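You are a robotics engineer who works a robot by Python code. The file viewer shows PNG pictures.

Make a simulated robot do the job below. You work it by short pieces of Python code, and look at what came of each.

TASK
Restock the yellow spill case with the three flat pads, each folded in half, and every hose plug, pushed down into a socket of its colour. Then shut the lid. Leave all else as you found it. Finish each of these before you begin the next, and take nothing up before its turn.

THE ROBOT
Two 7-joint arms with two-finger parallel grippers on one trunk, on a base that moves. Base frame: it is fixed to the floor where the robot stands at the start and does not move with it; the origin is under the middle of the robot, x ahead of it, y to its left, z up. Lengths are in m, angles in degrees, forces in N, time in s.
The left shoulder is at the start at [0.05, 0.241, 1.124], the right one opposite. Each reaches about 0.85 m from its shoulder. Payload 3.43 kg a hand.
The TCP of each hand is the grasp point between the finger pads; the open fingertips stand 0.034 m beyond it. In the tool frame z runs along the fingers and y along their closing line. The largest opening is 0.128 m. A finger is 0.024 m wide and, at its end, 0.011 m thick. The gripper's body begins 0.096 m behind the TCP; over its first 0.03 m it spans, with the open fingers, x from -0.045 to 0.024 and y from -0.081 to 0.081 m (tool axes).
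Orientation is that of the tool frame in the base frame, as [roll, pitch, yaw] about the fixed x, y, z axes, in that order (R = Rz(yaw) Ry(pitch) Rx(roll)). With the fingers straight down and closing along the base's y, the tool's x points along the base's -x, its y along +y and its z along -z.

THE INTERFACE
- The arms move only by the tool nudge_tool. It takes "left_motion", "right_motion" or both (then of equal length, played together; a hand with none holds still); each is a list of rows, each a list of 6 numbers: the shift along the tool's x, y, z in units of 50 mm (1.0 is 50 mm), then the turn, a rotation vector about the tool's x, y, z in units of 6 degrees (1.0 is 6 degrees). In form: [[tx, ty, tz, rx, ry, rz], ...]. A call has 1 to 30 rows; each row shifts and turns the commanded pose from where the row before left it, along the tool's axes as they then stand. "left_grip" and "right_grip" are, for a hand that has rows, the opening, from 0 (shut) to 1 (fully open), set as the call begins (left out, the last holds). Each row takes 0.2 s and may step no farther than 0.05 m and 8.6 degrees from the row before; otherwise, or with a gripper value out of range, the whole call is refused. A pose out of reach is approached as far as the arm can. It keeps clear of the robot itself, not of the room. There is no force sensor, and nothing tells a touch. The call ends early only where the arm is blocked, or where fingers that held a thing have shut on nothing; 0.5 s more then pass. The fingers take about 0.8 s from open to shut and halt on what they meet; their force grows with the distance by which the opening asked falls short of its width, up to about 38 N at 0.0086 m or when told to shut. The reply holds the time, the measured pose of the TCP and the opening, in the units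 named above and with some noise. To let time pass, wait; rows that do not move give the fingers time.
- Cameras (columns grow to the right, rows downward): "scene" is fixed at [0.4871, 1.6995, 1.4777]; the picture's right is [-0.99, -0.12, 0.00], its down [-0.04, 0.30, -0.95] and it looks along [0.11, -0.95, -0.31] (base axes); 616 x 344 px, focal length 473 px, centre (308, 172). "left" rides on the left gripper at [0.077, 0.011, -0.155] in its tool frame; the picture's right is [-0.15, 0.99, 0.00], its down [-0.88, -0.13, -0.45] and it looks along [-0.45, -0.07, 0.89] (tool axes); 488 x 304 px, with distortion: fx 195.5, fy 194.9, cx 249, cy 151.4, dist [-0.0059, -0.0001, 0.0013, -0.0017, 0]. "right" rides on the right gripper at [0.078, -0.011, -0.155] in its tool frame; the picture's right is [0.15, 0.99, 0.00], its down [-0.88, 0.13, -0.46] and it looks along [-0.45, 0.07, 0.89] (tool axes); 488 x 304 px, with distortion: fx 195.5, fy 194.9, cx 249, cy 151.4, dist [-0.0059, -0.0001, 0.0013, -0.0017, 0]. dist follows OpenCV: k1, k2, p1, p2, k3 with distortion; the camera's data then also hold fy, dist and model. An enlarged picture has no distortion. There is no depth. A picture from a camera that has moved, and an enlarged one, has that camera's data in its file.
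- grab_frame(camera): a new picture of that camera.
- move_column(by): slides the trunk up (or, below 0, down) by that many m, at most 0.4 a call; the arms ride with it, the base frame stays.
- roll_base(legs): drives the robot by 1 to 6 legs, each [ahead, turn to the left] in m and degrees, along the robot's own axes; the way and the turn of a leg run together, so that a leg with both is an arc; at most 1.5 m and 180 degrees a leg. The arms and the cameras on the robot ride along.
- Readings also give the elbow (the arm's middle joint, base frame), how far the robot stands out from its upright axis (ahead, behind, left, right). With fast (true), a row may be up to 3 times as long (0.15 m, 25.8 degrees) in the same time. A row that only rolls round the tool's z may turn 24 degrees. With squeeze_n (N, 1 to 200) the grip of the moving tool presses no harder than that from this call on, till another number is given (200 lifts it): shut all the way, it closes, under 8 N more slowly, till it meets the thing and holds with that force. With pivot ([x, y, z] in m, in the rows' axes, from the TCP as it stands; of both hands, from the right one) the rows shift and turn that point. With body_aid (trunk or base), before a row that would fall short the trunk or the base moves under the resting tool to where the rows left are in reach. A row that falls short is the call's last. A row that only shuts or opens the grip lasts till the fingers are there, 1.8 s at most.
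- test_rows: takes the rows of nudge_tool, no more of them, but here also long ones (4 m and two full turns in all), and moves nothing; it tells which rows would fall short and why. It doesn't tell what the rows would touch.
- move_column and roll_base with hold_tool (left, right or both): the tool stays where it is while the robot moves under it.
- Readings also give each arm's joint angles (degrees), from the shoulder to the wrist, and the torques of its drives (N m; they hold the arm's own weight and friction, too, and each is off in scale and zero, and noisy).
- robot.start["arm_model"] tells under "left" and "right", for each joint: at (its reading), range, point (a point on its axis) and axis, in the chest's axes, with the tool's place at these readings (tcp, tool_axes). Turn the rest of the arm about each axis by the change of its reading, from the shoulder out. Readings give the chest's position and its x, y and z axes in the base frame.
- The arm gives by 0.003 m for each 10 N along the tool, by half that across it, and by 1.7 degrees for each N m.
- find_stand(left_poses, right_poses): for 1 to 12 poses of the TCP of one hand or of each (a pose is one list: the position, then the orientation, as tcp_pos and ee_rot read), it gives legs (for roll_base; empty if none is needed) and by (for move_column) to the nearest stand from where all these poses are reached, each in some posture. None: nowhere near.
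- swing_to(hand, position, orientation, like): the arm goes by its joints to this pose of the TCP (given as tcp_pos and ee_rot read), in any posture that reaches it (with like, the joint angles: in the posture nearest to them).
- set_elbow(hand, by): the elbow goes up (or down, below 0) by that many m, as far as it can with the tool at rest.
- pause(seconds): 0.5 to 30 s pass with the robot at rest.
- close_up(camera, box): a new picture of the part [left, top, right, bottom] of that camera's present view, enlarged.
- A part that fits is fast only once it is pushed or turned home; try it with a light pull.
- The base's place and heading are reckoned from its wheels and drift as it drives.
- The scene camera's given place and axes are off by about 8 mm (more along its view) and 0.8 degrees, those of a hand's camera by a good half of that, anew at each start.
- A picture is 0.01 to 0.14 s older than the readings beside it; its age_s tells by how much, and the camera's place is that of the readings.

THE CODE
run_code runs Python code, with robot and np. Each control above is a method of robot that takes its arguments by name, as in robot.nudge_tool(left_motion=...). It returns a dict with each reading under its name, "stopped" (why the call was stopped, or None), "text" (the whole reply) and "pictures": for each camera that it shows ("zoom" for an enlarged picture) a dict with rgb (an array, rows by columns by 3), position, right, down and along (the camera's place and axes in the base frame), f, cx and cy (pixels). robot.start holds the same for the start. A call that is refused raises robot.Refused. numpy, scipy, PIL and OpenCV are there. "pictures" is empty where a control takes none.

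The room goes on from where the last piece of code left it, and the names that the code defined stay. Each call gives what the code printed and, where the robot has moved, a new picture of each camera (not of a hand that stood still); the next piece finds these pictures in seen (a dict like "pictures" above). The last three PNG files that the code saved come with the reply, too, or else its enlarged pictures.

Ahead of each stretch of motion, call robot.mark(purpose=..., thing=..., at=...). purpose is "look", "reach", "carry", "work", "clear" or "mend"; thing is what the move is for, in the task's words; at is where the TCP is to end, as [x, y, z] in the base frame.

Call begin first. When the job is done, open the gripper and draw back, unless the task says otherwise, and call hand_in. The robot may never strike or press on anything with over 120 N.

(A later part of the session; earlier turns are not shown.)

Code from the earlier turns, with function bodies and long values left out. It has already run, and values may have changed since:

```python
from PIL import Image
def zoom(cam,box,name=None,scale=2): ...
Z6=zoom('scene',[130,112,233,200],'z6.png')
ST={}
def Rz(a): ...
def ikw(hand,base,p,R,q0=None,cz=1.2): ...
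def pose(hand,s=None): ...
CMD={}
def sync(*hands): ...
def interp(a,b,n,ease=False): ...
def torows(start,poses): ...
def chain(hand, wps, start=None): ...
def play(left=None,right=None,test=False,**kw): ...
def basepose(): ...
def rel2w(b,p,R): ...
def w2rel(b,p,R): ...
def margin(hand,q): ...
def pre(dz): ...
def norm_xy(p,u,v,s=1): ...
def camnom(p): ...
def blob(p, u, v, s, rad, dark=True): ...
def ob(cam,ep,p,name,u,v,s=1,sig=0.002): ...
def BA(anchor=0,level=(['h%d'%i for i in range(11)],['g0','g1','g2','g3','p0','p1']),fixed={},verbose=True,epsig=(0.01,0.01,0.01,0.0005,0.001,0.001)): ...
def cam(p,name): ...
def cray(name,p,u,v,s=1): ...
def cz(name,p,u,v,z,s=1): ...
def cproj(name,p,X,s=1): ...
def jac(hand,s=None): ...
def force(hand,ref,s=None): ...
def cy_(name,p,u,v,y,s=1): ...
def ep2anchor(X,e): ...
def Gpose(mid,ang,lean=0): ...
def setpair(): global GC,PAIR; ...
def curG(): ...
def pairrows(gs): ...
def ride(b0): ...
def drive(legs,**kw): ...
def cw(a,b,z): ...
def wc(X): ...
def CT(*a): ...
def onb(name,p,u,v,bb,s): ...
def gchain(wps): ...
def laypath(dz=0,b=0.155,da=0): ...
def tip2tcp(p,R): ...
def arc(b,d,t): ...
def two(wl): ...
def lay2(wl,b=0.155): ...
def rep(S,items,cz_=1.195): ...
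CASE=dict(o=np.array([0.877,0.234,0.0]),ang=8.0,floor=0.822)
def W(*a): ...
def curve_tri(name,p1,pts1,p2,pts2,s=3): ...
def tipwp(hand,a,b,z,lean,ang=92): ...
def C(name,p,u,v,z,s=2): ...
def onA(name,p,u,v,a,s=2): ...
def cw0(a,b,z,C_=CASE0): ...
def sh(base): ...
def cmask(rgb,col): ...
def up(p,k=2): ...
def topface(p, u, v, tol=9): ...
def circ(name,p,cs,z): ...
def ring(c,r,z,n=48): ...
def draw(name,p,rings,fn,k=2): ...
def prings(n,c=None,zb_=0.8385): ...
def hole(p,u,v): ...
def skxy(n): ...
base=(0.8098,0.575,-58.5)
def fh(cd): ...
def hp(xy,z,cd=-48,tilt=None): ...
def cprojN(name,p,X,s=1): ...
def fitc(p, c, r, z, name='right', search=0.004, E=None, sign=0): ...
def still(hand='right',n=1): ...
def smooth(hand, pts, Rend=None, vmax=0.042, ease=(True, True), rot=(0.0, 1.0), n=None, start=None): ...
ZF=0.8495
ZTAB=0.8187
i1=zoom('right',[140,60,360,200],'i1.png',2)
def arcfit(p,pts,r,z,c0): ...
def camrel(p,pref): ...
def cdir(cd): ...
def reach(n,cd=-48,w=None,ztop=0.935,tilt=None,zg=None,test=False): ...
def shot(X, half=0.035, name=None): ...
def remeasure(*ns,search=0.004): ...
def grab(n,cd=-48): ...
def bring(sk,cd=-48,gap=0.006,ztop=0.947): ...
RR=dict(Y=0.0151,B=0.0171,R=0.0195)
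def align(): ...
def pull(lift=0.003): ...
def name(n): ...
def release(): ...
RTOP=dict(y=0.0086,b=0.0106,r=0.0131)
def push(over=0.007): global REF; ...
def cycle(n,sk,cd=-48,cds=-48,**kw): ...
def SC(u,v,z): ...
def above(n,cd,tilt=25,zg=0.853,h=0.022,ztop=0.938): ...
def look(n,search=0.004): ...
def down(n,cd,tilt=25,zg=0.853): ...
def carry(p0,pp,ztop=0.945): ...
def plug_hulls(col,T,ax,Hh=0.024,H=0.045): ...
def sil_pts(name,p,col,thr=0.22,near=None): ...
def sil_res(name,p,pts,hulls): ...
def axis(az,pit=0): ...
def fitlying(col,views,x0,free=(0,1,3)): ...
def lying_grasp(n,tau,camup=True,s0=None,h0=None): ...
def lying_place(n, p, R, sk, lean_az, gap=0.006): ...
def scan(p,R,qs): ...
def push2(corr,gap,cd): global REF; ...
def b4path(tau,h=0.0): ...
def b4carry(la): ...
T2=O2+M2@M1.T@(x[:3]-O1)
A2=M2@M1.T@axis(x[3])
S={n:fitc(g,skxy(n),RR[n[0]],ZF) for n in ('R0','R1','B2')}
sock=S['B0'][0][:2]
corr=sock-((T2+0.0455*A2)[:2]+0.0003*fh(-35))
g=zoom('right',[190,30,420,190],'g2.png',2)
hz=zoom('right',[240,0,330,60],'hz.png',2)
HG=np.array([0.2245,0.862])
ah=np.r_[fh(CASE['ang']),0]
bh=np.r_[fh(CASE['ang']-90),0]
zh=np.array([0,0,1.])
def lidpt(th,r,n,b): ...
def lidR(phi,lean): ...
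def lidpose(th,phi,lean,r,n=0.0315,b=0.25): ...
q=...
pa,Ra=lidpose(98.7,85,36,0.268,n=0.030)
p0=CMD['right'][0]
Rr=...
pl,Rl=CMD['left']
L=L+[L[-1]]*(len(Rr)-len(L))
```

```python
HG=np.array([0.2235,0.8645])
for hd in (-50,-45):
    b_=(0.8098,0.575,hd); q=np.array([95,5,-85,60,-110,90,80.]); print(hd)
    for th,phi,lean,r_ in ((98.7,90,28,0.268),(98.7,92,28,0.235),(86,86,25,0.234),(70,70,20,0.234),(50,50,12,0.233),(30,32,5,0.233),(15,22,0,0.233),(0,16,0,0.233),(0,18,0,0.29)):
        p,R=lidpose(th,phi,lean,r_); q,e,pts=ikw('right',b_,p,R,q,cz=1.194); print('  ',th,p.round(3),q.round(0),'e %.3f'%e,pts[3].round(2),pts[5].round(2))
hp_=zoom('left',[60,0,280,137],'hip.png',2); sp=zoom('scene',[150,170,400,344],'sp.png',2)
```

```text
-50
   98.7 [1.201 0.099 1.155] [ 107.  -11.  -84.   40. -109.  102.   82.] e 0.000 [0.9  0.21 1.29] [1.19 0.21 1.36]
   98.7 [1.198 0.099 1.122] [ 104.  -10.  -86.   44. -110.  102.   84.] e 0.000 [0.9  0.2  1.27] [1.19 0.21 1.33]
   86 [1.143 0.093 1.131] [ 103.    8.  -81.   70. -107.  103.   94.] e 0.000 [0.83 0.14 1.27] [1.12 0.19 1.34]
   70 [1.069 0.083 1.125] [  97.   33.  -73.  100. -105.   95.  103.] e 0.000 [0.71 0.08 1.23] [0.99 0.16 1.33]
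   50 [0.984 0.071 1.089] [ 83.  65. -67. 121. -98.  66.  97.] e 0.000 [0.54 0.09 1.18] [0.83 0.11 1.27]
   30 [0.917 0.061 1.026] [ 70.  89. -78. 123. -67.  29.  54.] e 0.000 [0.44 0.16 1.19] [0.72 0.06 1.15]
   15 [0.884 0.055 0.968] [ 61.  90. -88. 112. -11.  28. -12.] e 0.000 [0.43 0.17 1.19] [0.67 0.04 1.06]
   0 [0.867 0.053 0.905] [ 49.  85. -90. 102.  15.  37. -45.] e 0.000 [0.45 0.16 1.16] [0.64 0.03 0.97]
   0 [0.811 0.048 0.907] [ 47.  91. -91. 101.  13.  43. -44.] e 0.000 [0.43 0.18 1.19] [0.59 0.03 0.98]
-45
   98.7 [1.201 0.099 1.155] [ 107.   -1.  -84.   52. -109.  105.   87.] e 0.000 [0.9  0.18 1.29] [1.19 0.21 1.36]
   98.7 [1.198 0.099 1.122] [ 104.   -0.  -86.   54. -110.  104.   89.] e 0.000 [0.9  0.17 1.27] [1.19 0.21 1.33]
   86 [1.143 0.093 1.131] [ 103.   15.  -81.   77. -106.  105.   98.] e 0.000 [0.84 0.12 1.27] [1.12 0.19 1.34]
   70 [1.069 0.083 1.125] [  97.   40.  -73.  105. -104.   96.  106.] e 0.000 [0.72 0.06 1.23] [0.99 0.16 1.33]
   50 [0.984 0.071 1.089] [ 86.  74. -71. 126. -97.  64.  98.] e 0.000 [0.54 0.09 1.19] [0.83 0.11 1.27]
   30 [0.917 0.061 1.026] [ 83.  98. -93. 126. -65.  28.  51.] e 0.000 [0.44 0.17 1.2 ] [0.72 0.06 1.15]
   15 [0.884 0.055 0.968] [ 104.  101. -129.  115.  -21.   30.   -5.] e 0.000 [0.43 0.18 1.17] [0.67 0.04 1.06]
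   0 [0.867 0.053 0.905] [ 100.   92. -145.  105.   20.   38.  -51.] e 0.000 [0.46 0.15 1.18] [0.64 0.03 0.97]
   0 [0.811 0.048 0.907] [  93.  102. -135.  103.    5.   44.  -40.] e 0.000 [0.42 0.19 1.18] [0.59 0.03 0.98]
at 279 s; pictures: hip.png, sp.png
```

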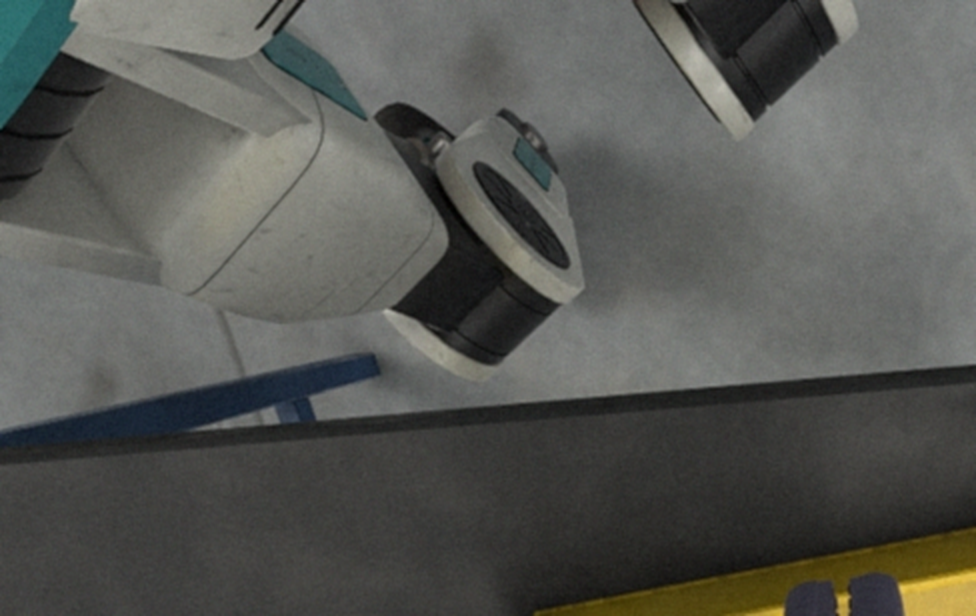

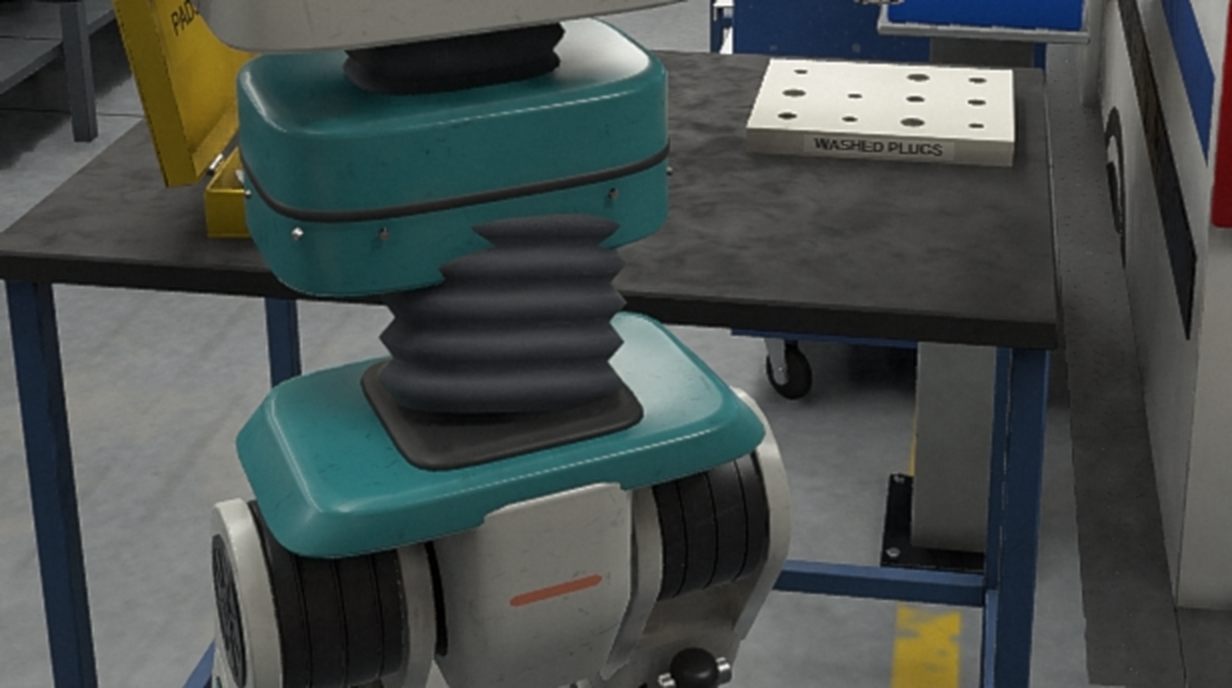

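```python
pa,Ra=lidpose(98.7,90,28,0.275,n=0.031)
Bc=np.array([*basepose()[:2],0]); Q=Rz(-9); pa0=Bc+Q@(pa-Bc); Ra0=Q@Ra; p0=CMD['right'][0]
Rr=smooth('right',[p0+[-0.006,0.004,0.03],[1.012,0.012,1.02],[1.055,0.03,1.12],pa0],Ra0,rot=(0.08,0.95))
pl,Rl=CMD['left']; L=smooth('left',[pl+[0.004,0.03,0.002],pl+[0.03,0.052,0.005]],n=6); L=L+[L[-1]]*(len(Rr)-len(L))
print(len(Rr),np.array([np.r_[wc(a+b@[0,0.031,0.034]),wc(a+b@[0,-0.031,0.034]),wc(a+b@[0,0.081,-0.096]),wc(a+b@[0,-0.081,-0.096])] for a,b in Rr]).round(3))
r=play(L,Rr,test=True)
if 'every row is in reach' in r['text']:
    robot.mark(purpose='reach',thing='lid',at=pa.tolist())
    r=play(L,Rr,right_grip=0.32,left_grip=0.6)
    if not r['stopped']: drive([[0,9]])
    g=zoom('right',[170,80,330,200],'g.png',2)
```

```text
11 [[ 0.084  0.364  0.876  0.124  0.316  0.876 -0.026  0.336  0.956  0.078
   0.212  0.956]
 [ 0.08   0.36   0.901  0.123  0.314  0.902 -0.028  0.328  0.983  0.082
   0.209  0.984]
 [ 0.079  0.352  0.937  0.127  0.313  0.939 -0.023  0.311  1.022  0.102
   0.208  1.027]
 [ 0.081  0.344  0.972  0.133  0.311  0.975 -0.014  0.294  1.062  0.124
   0.209  1.07 ]
 [ 0.084  0.334  1.007  0.141  0.31   1.011 -0.001  0.278  1.102  0.147
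   0.213  1.111]
 [ 0.092  0.325  1.042  0.152  0.308  1.045  0.017  0.264  1.141  0.172
   0.219  1.15 ]
 [ 0.105  0.316  1.075  0.166  0.307  1.078  0.04   0.25   1.179  0.2
   0.227  1.187]
 [ 0.126  0.306  1.103  0.188  0.305  1.105  0.073  0.238  1.212  0.235
   0.237  1.217]
 [ 0.151  0.298  1.12   0.213  0.304  1.121  0.107  0.229  1.233  0.268
   0.247  1.235]
 [ 0.17   0.294  1.128  0.231  0.304  1.128  0.13   0.226  1.243  0.29
   0.251  1.243]
 [ 0.179  0.293  1.132  0.24   0.303  1.132  0.139  0.225  1.246  0.299
   0.25   1.246]]
every row is in reach
left at [1.039  0.389  0.9724] err mm [-0.   0.2  0.4] deg [-0.1  0.1 -0. ] w 0.0766 q [112.1, 31.4, -107.4, 134.8, 99.8, -73.0, 69.4]
right at [1.1234 0.0433 1.1624] err mm [ 0.5 -0.6  0.7] deg [0.1 0.3 0.1] w 0.0413 q [105.5, -11.9, -77.2, 37.7, -116.9, 104.5, 78.7]
["left joints allow a turn about the tool's z of: [240.0, -150.0]", "right joints allow a turn about the tool's z of: [90.0, -250.0]"]
base [  0.8081   0.5799 -49.3   ] stopped None {'left': array([ 0.0015, -0.0051,  0.0005]), 'right': array([ 0.0011, -0.0073,  0.0006])} []
at 283 s; pictures: scene, right, left, g.png
```

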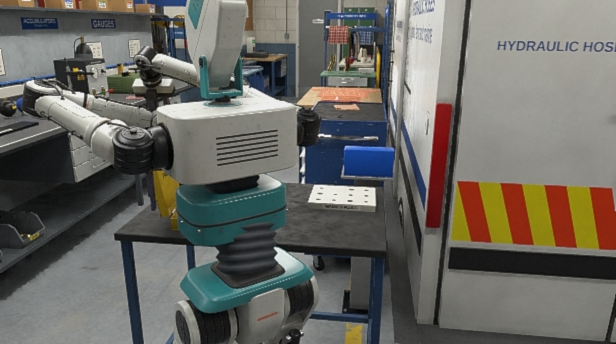

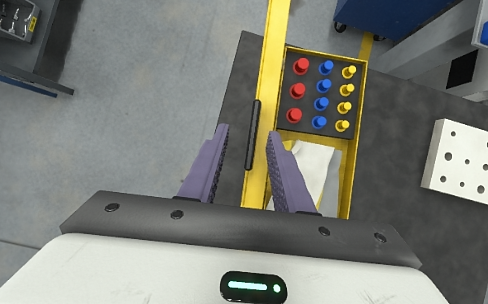

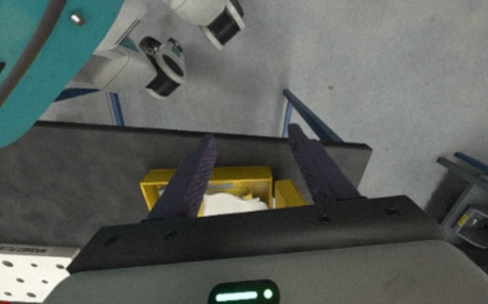

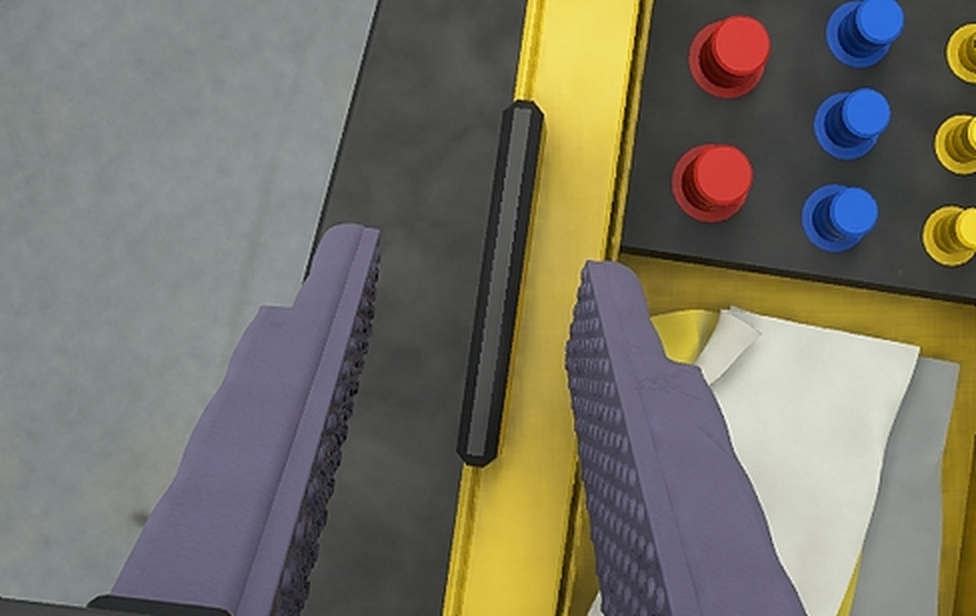

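```python
gs=zoom('right',[265,45,375,145],'gs.png',2)
P_=[];Q_=[]
for n in ['R0','R1','R2','B0','B1','B2','B3','Y0','Y1','Y2','Y3']:
    o,k=fitc(gs,skxy(n),RR[n[0]],ZF,search=0.007); print(n,((o[:2]-skxy(n))*1000).round(1),round(o[2]*1000,1),k)
    if k>35: P_.append(skxy(n)); Q_.append(o[:2])
P_=np.array(P_);Q_=np.array(Q_); a_=P_-P_.mean(0); b2_=Q_-Q_.mean(0); dth=np.arctan2((a_[:,0]*b2_[:,1]-a_[:,1]*b2_[:,0]).sum(),(a_*b2_).sum()); print(np.degrees(dth),(Q_-P_).mean(0),np.linalg.norm(b2_)/np.linalg.norm(a_))
def onR(p,u,v,rad,s=2,nm='right'):
    o,d=cray(nm,p,u,v,s); o2=wc(o); d2=wc(o+d)-o2; ts=np.linspace(0.1,0.3,2001); X=o2+ts[:,None]*d2; k=np.argmin(np.abs(np.hypot(X[:,0]-HG[0],X[:,2]-HG[1])-rad)); x=X[k]
    return x.round(4),round(np.degrees(np.arctan2(x[2]-HG[1],HG[0]-x[0])),2)
for nm,(u,v,rad) in dict(rim_far=(641,5,0.2235),rim_mid=(603,255,0.2235),rim_near=(560,610,0.2235),out_far=(529,5,0.226),out_near=(446,610,0.226),tab_far=(525,106,0.245),tab_near=(477,457,0.245)).items(): print(nm,onR(g,u,v,rad))
# the tab in the start close-up of the scene camera, cut with the planes b = const of the case as it then stood
C1=dict(CASE); CASE['o']=np.array([0.899,0.312,0]); CASE['ang']=5.0
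for nm,(u,v,b) in dict(tab_in_top=(470,163,0.222),tab_in_root=(478,199,0.222),tab_out_top=(452,165,0.222),tab_far_top=(527,126,0.294),tab_far_root=(533,157,0.294),rim_near=(362,320,0),out_near=(292,329,0),rim_far=(690,70,0.516),out_far=(640,77,0.516)).items():
    o,d=cray('scene',Z6,u,v,2); o2=wc(ep2anchor(o,0)); d2=wc(ep2anchor(o+d,0))-o2; x=o2+d2*(b-o2[1])/d2[1]; t=np.radians(98.7); da,dz=x[0]-HG[0],x[2]-HG[1]
    print(nm,x.round(4),'r %.4f n %.4f'%(-da*np.cos(t)+dz*np.sin(t),da*np.sin(t)+dz*np.cos(t)))
CASE.update(C1)
```

```text
R0 [0.2 0.9] 19.5 48
R1 [-2.7 -3.1] 19.3 17
R2 [0.5 1.1] 19.5 51
B0 [0.5 1. ] 17.0 50
B1 [0.5 1.1] 17.0 52
B2 [0.7 1.1] 17.1 50
B3 [0.9 1.3] 17.1 53
Y0 [0.7 1. ] 15.1 38
Y1 [0.9 1. ] 15.1 36
Y2 [1.  1.1] 15.1 42
Y3 [1.1 1.3] 15.1 42
0.09372712988482351 [0.0007 0.0011] 0.9972654850321075
rim_far (array([0.2618, 0.3375, 1.0847]), np.float64(99.87))
rim_mid (array([0.2626, 0.2712, 1.0845]), np.float64(100.08))
rim_near (array([0.261 , 0.1784, 1.0848]), np.float64(99.66))
out_far (array([0.2907, 0.3344, 1.0803]), np.float64(107.28))
out_near (array([0.29  , 0.1737, 1.0805]), np.float64(107.11))
tab_far (array([0.2894, 0.3019, 1.1005]), np.float64(105.6))
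tab_near (array([0.289 , 0.2157, 1.1005]), np.float64(105.52))
tab_in_top [0.2825 0.222  1.1012] r 0.2429 n 0.0225
tab_in_root [0.2802 0.222  1.0842] r 0.2258 n 0.0228
tab_out_top [0.2909 0.222  1.1001] r 0.2431 n 0.0310
tab_far_top [0.2773 0.294  1.1031] r 0.2440 n 0.0171
tab_far_root [0.2757 0.294  1.088 ] r 0.2288 n 0.0178
rim_near [0.2583 0.     1.0867] r 0.2249 n 0.0008
out_near [0.2872 0.     1.0826] r 0.2252 n 0.0299
rim_far [0.2567 0.516  1.0862] r 0.2242 n -0.0007
out_far [0.2839 0.516  1.0821] r 0.2242 n 0.0268
at 283 s; pictures: gs.png
```

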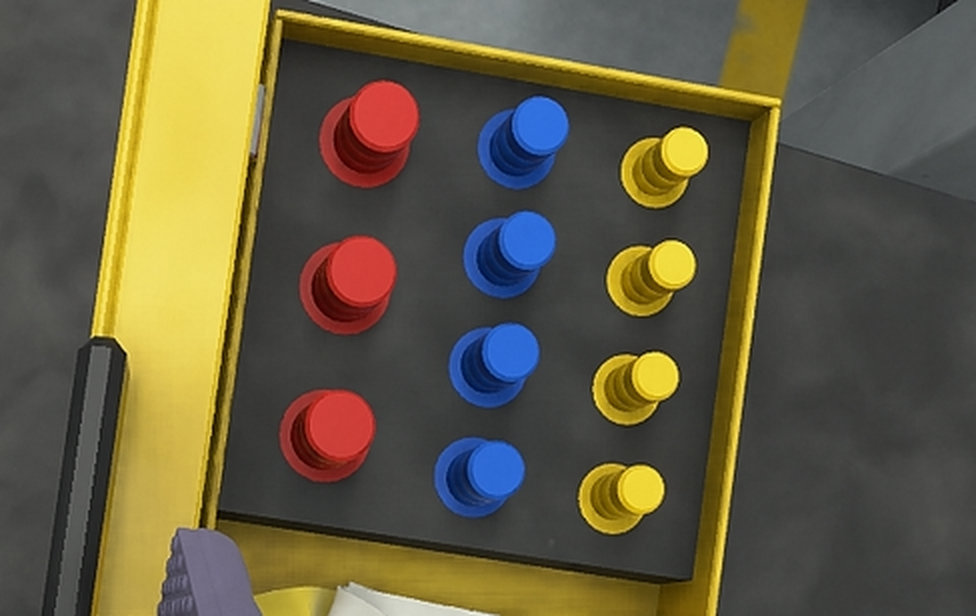

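```python
CASE['o']=CASE['o']+[0.0007,0.0011,0]; NT=0.0255; TH0=99.7
pg,Rg=lidpose(TH0,92,28,0.2345,n=NT,b=0.255)
Rr=smooth('right',[pg+(CMD['right'][0]-pg)*[0.2,0.2,0.5],pg],Rg,n=4)
r=play(right=Rr,test=True)
def swing(n=19,end=-0.7):
    w=np.ones(n); w[:2]=(0.35,0.7); w[-5:]=(0.85,0.7,0.5,0.35,0.2); ths=TH0+(end-TH0)*np.cumsum(w)/w.sum(); out=[]
    for th in ths:
        phi=np.interp(th,[-2,15,30,45,80,TH0],[15,22,32,45,80,92]); lean=np.interp(th,[0,15,30,50,70,TH0],[0,0,4,12,20,28])
        out.append(lidpose(th,phi,lean,0.2285+0.012*np.sin(np.radians(lean)),n=NT,b=0.255))
    return out
if 'every row is in reach' in r['text']:
    robot.mark(purpose='reach',thing='lid',at=pg.tolist())
    REF=dict(ST); play(right=Rr); print(force('right',REF).round(1))
    g=zoom('right',[190,85,310,175],'g0.png',2)
    play(right=still(),right_grip=0.0,squeeze_n=12)
    g=zoom('right',[190,85,310,175],'g.png',2)
    SW=swing(); play(right=SW,test=True)
```

```text
every row is in reach
right at [1.1963 0.095  1.1221] err mm [-0.4  0.   0.7] deg [-0.2 -0.2  0.3] w 0.0413 q [101.0, -8.6, -79.2, 44.9, -117.8, 104.0, 82.3]
["right joints allow a turn about the tool's z of: [90.0, -250.0]"]
[ 0.1 -1.   0.6]
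right at [1.196  0.095  1.1214] err mm [-0.7  0.   0. ] deg [0.1 0.7 0. ] w 0.0122 q [101.2, -9.6, -79.4, 42.9, -117.6, 104.3, 81.3]
["right joints allow a turn about the tool's z of: [90.0, -250.0]"]
every row is in reach
at 286 s; pictures: scene, right, g0.png, g.png
```

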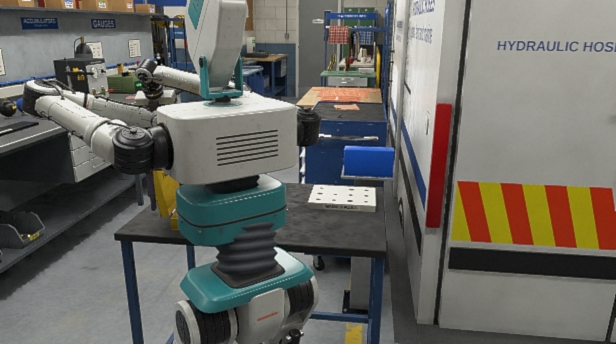

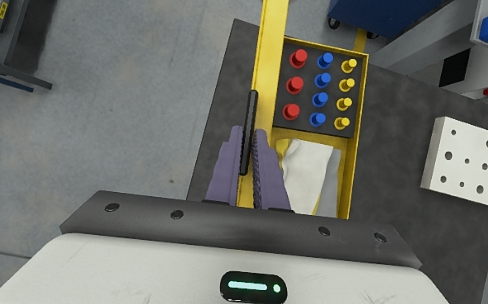

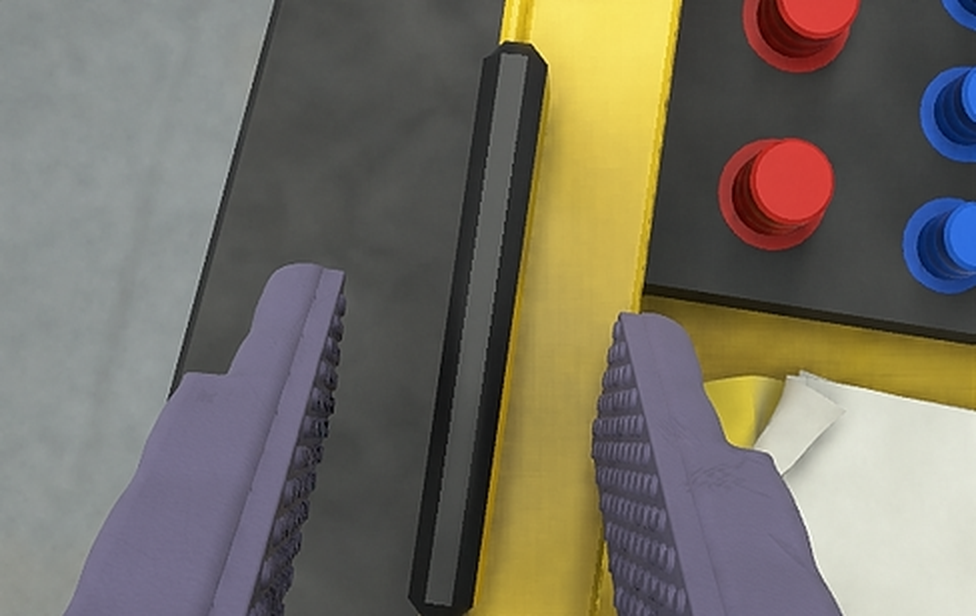

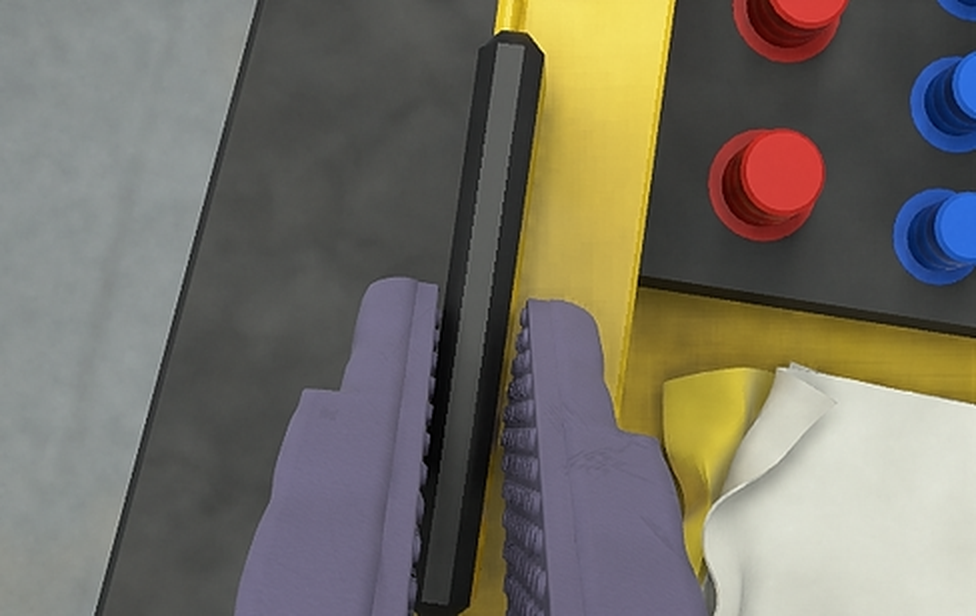

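```python
robot.mark(purpose='work',thing='lid',at=SW[-1][0].tolist())
REF=dict(ST); r=play(right=SW)
g=zoom('right',[150,40,350,200],'g.png',2)
print(wc(pose('right')[0]+pose('right')[1][:,2]*0.034).round(4))
```

```text
right at [0.8703 0.0512 0.8969] err mm [-1.9  1.5  0.6] deg [ 0.  -0.2  0.1] w 0.0142 q [33.5, 83.1, -74.5, 99.8, 13.5, 37.4, -44.7]
["right joints allow a turn about the tool's z of: [220.0, -130.0]"]
[-0.007   0.2533  0.8879]
at 291 s; pictures: scene, right, g.png
```

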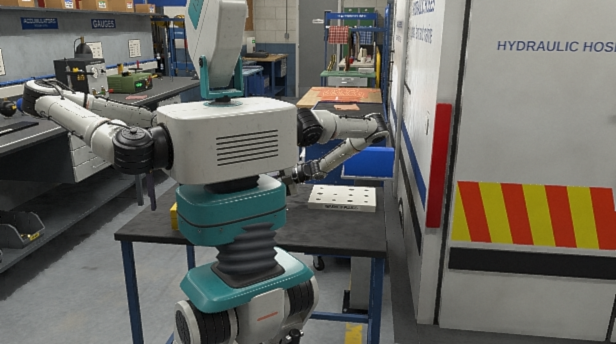

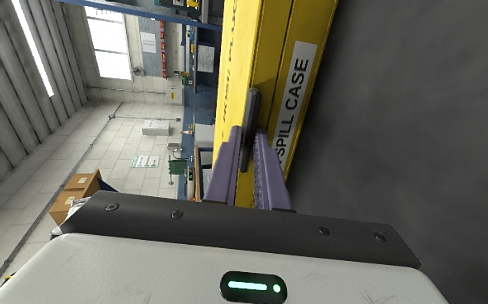

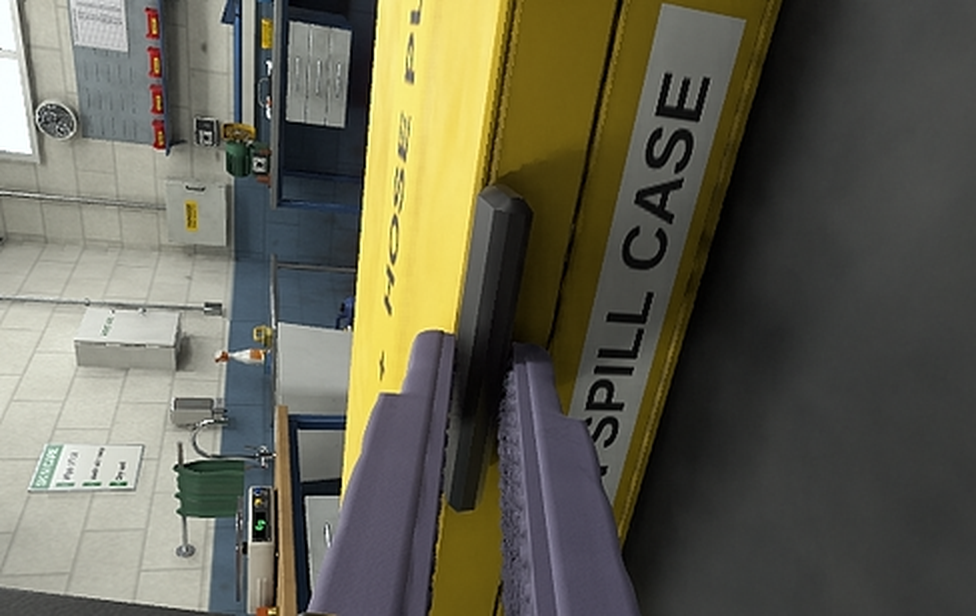

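```python
s0=zoom('right',[255,30,315,70],'s0.png',2)
REF=dict(ST); p=CMD['right'][0]
play(right=chain('right',[(p+[0,0,-0.006],None,2)])); print(force('right',REF).round(1))
s1=zoom('right',[255,30,315,70],'s1.png',2)
```

```text
right at [0.8703 0.0511 0.8967] err mm [-1.9  1.4  6.4] deg [ 0.1 -0.7  0.2] w 0.014 q [33.2, 82.7, -74.4, 99.2, 13.9, 38.2, -45.3]
["right joints allow a turn about the tool's z of: [220.0, -130.0]"]
[-4.3  1.7 10.9]
at 291 s; pictures: scene, s0.png, s1.png
```

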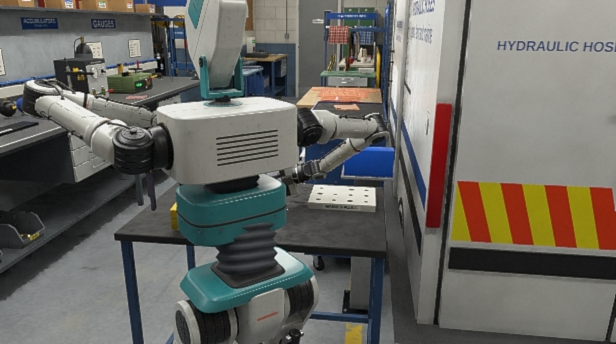

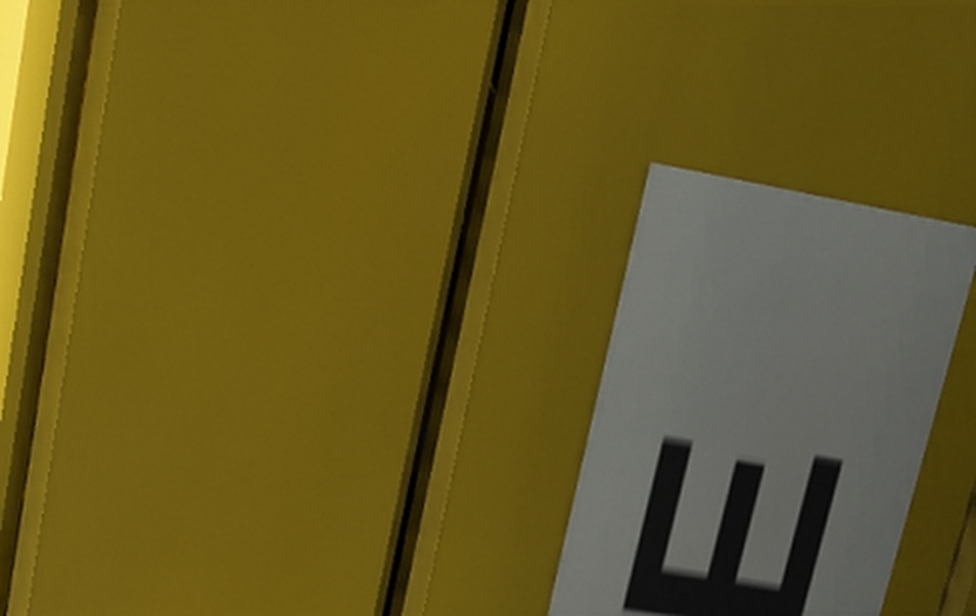

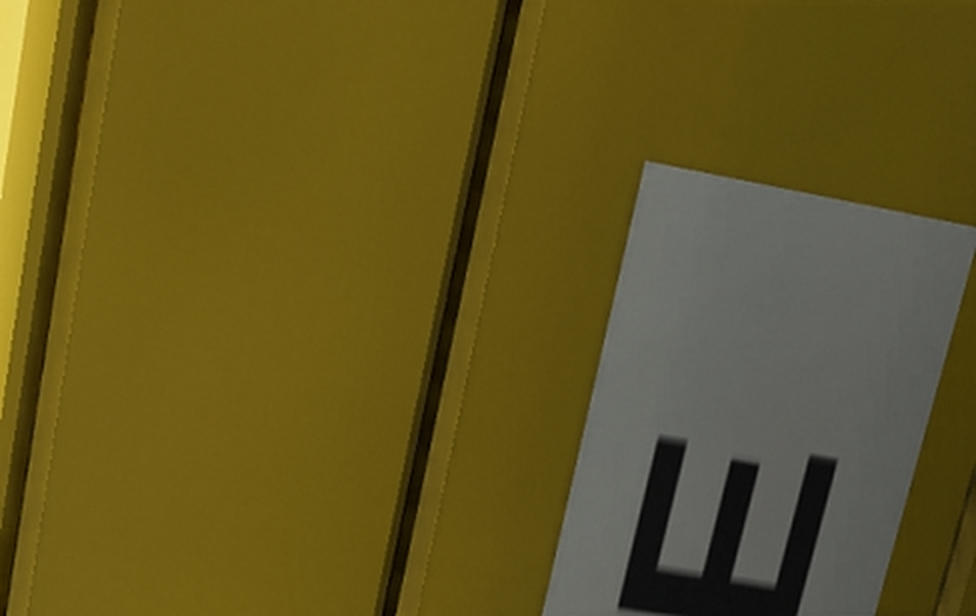

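```python
p,R=CMD['right']; pe=np.array([0.77,0.085,0.99]); Re=lidR(38,5)
robot.mark(purpose='clear',thing='lid',at=pe.tolist())
play(right=[(p+[-0.001,0.001,0.0055],R)])
play(right=still(),right_grip=0.35,squeeze_n=200)
p,R=CMD['right']
Rr=smooth('right',[p-R[:,2]*0.035,p-R[:,2]*0.075+[0,0.008,0.02],pe],Re,rot=(0.25,1.0),vmax=0.035)
r=play(right=Rr,test=True)
if 'every row is in reach' in r['text']:
    play(right=Rr,right_grip=0.6)
f1=zoom('right',[0,0,488,304],'f1.png',2); f2=zoom('left',[60,100,400,260],'f2.png',2); f3_=zoom('scene',[100,130,400,300],'f3.png',2)
```

```text
right at [0.8703 0.0511 0.8969] err mm [-0.9  0.4  1.1] deg [ 0.  -0.2  0.1] w 0.0142 q [33.4, 83.1, -74.3, 99.8, 13.4, 37.4, -44.7]
["right joints allow a turn about the tool's z of: [220.0, -130.0]"]
right at [0.8712 0.0502 0.8958] err mm [ 0.  -0.5 -0. ] deg [ 0.1 -0.1  0.1] w 0.0451 q [33.5, 82.9, -74.4, 99.6, 13.3, 37.4, -44.6]
["right joints allow a turn about the tool's z of: [220.0, -130.0]"]
every row is in reach
right at [0.77   0.0852 0.9904] err mm [0.  0.2 0.4] deg [ 0.1  0.  -0. ] w 0.077 q [28.8, 120.1, -62.9, 127.0, -3.7, 28.0, -17.3]
["right joints allow a turn about the tool's z of: [240.0, -200.0]"]
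at 294 s; pictures: scene, right, f1.png, f2.png, f3.png
```

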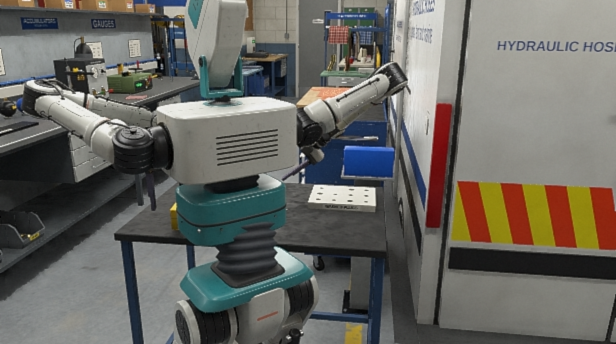

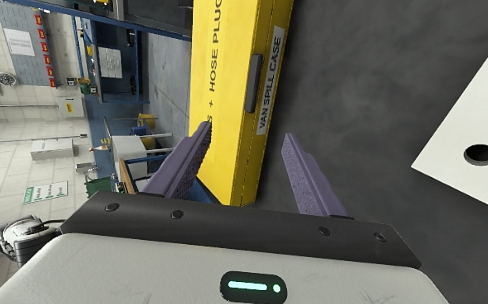

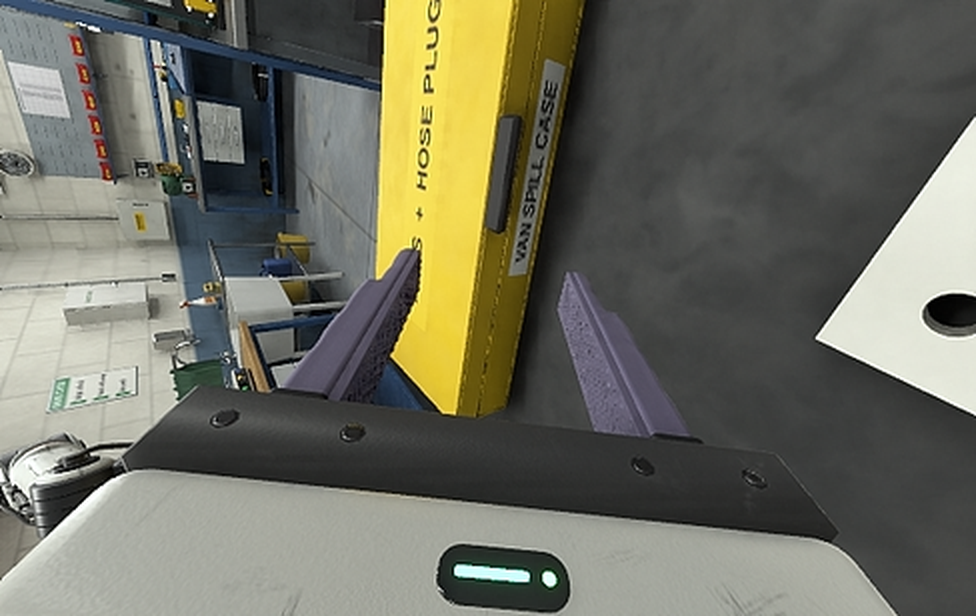

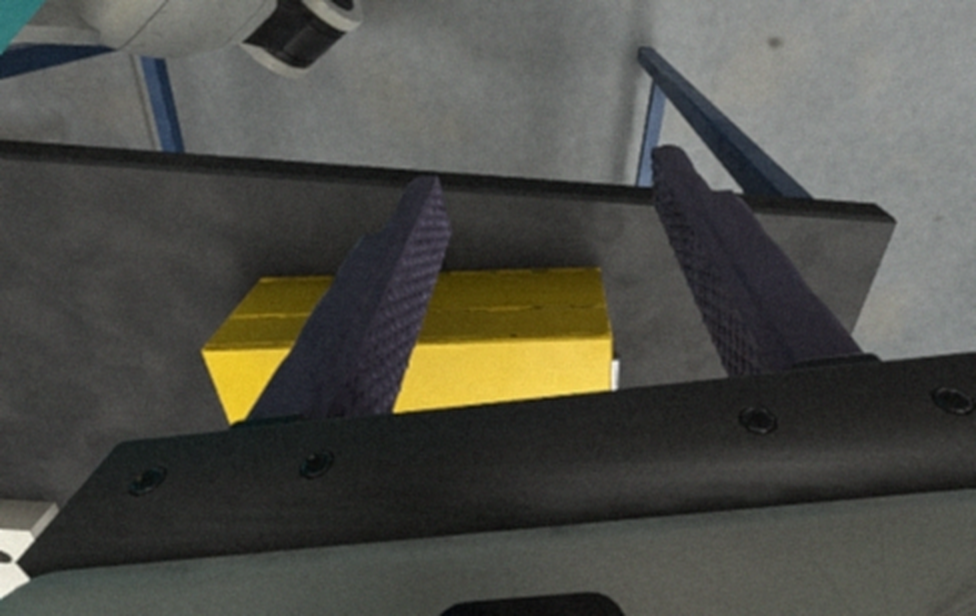

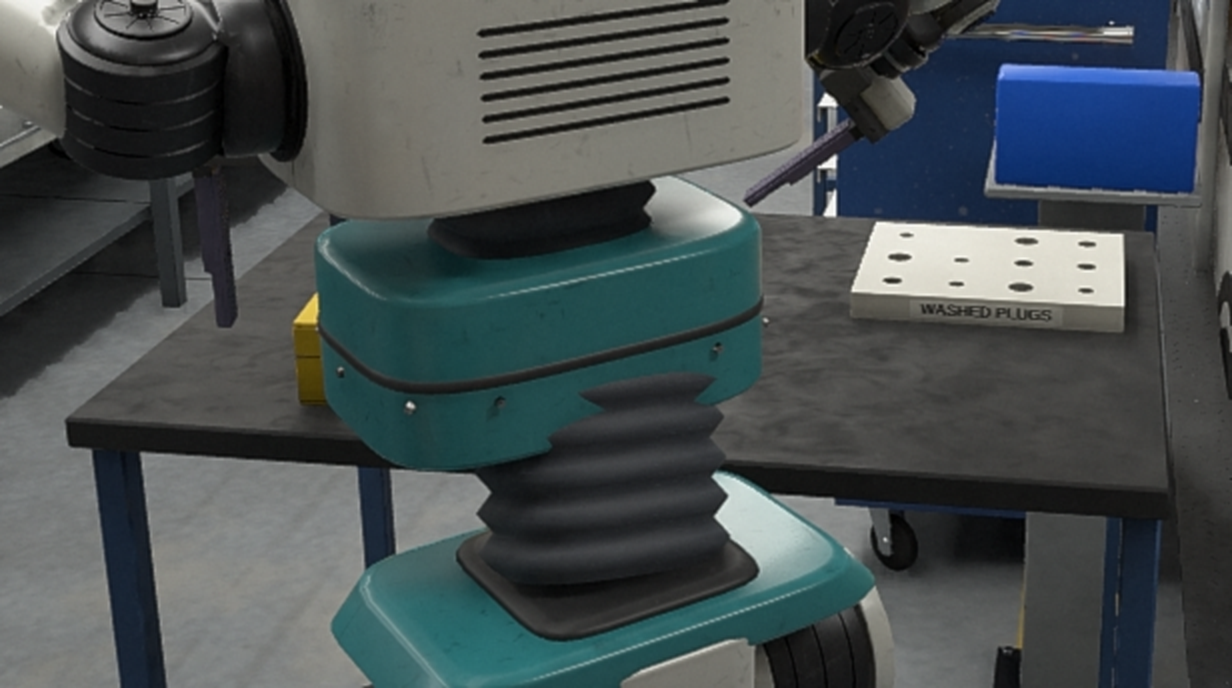

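```python
now=robot.grab_frame(camera='scene')['pictures']['scene']; st=robot.start['pictures']['scene']
box=(140,150,400,250); im=Image.new('RGB',(1040,800))
for i,p_ in enumerate((st,now)): im.paste(Image.fromarray(p_['rgb']).crop(box).resize((1040,400),Image.LANCZOS),(0,400*i))
im.save('cmp.png')
print('case corners now',cz('left',f2,261,278,ZTAB,2).round(3),cz('left',f2,600,268,ZTAB,2).round(3),'start (0.899,0.312),(1.115,0.330)')
```

```text
case corners now [0.886 0.305 0.819] [1.107 0.324 0.819] start (0.899,0.312),(1.115,0.330)
at 294 s; pictures: cmp.png
```

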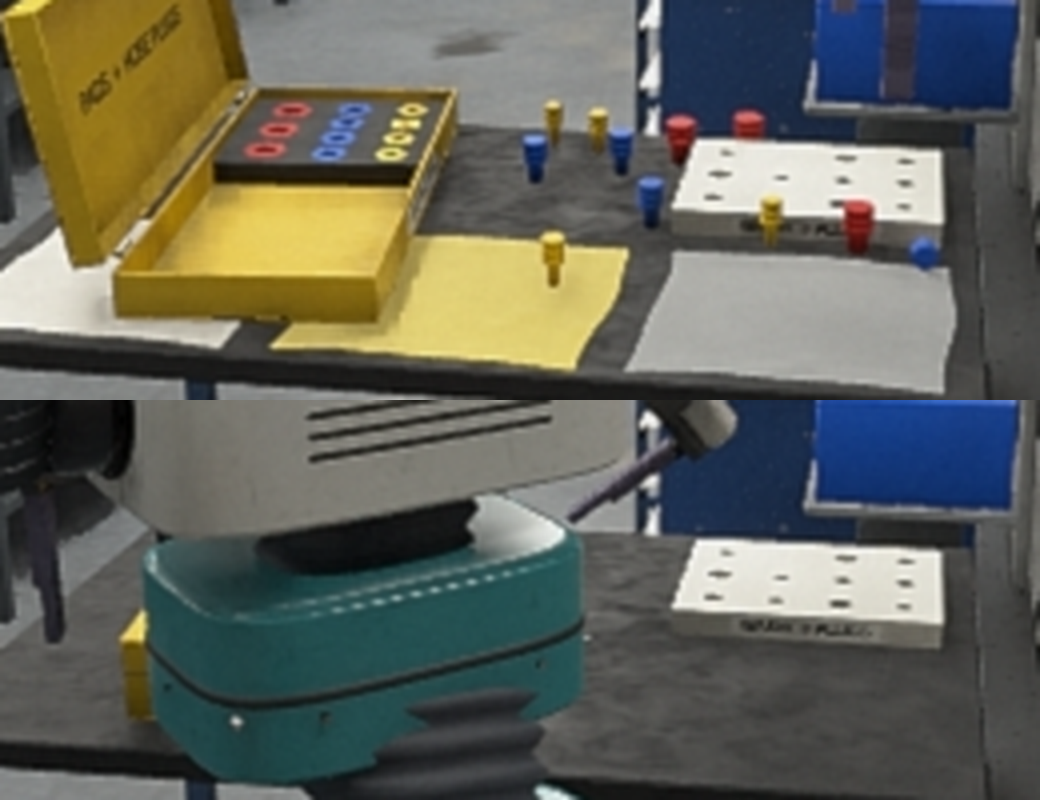

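Request:
hand_in()

```text
Handed in.
```

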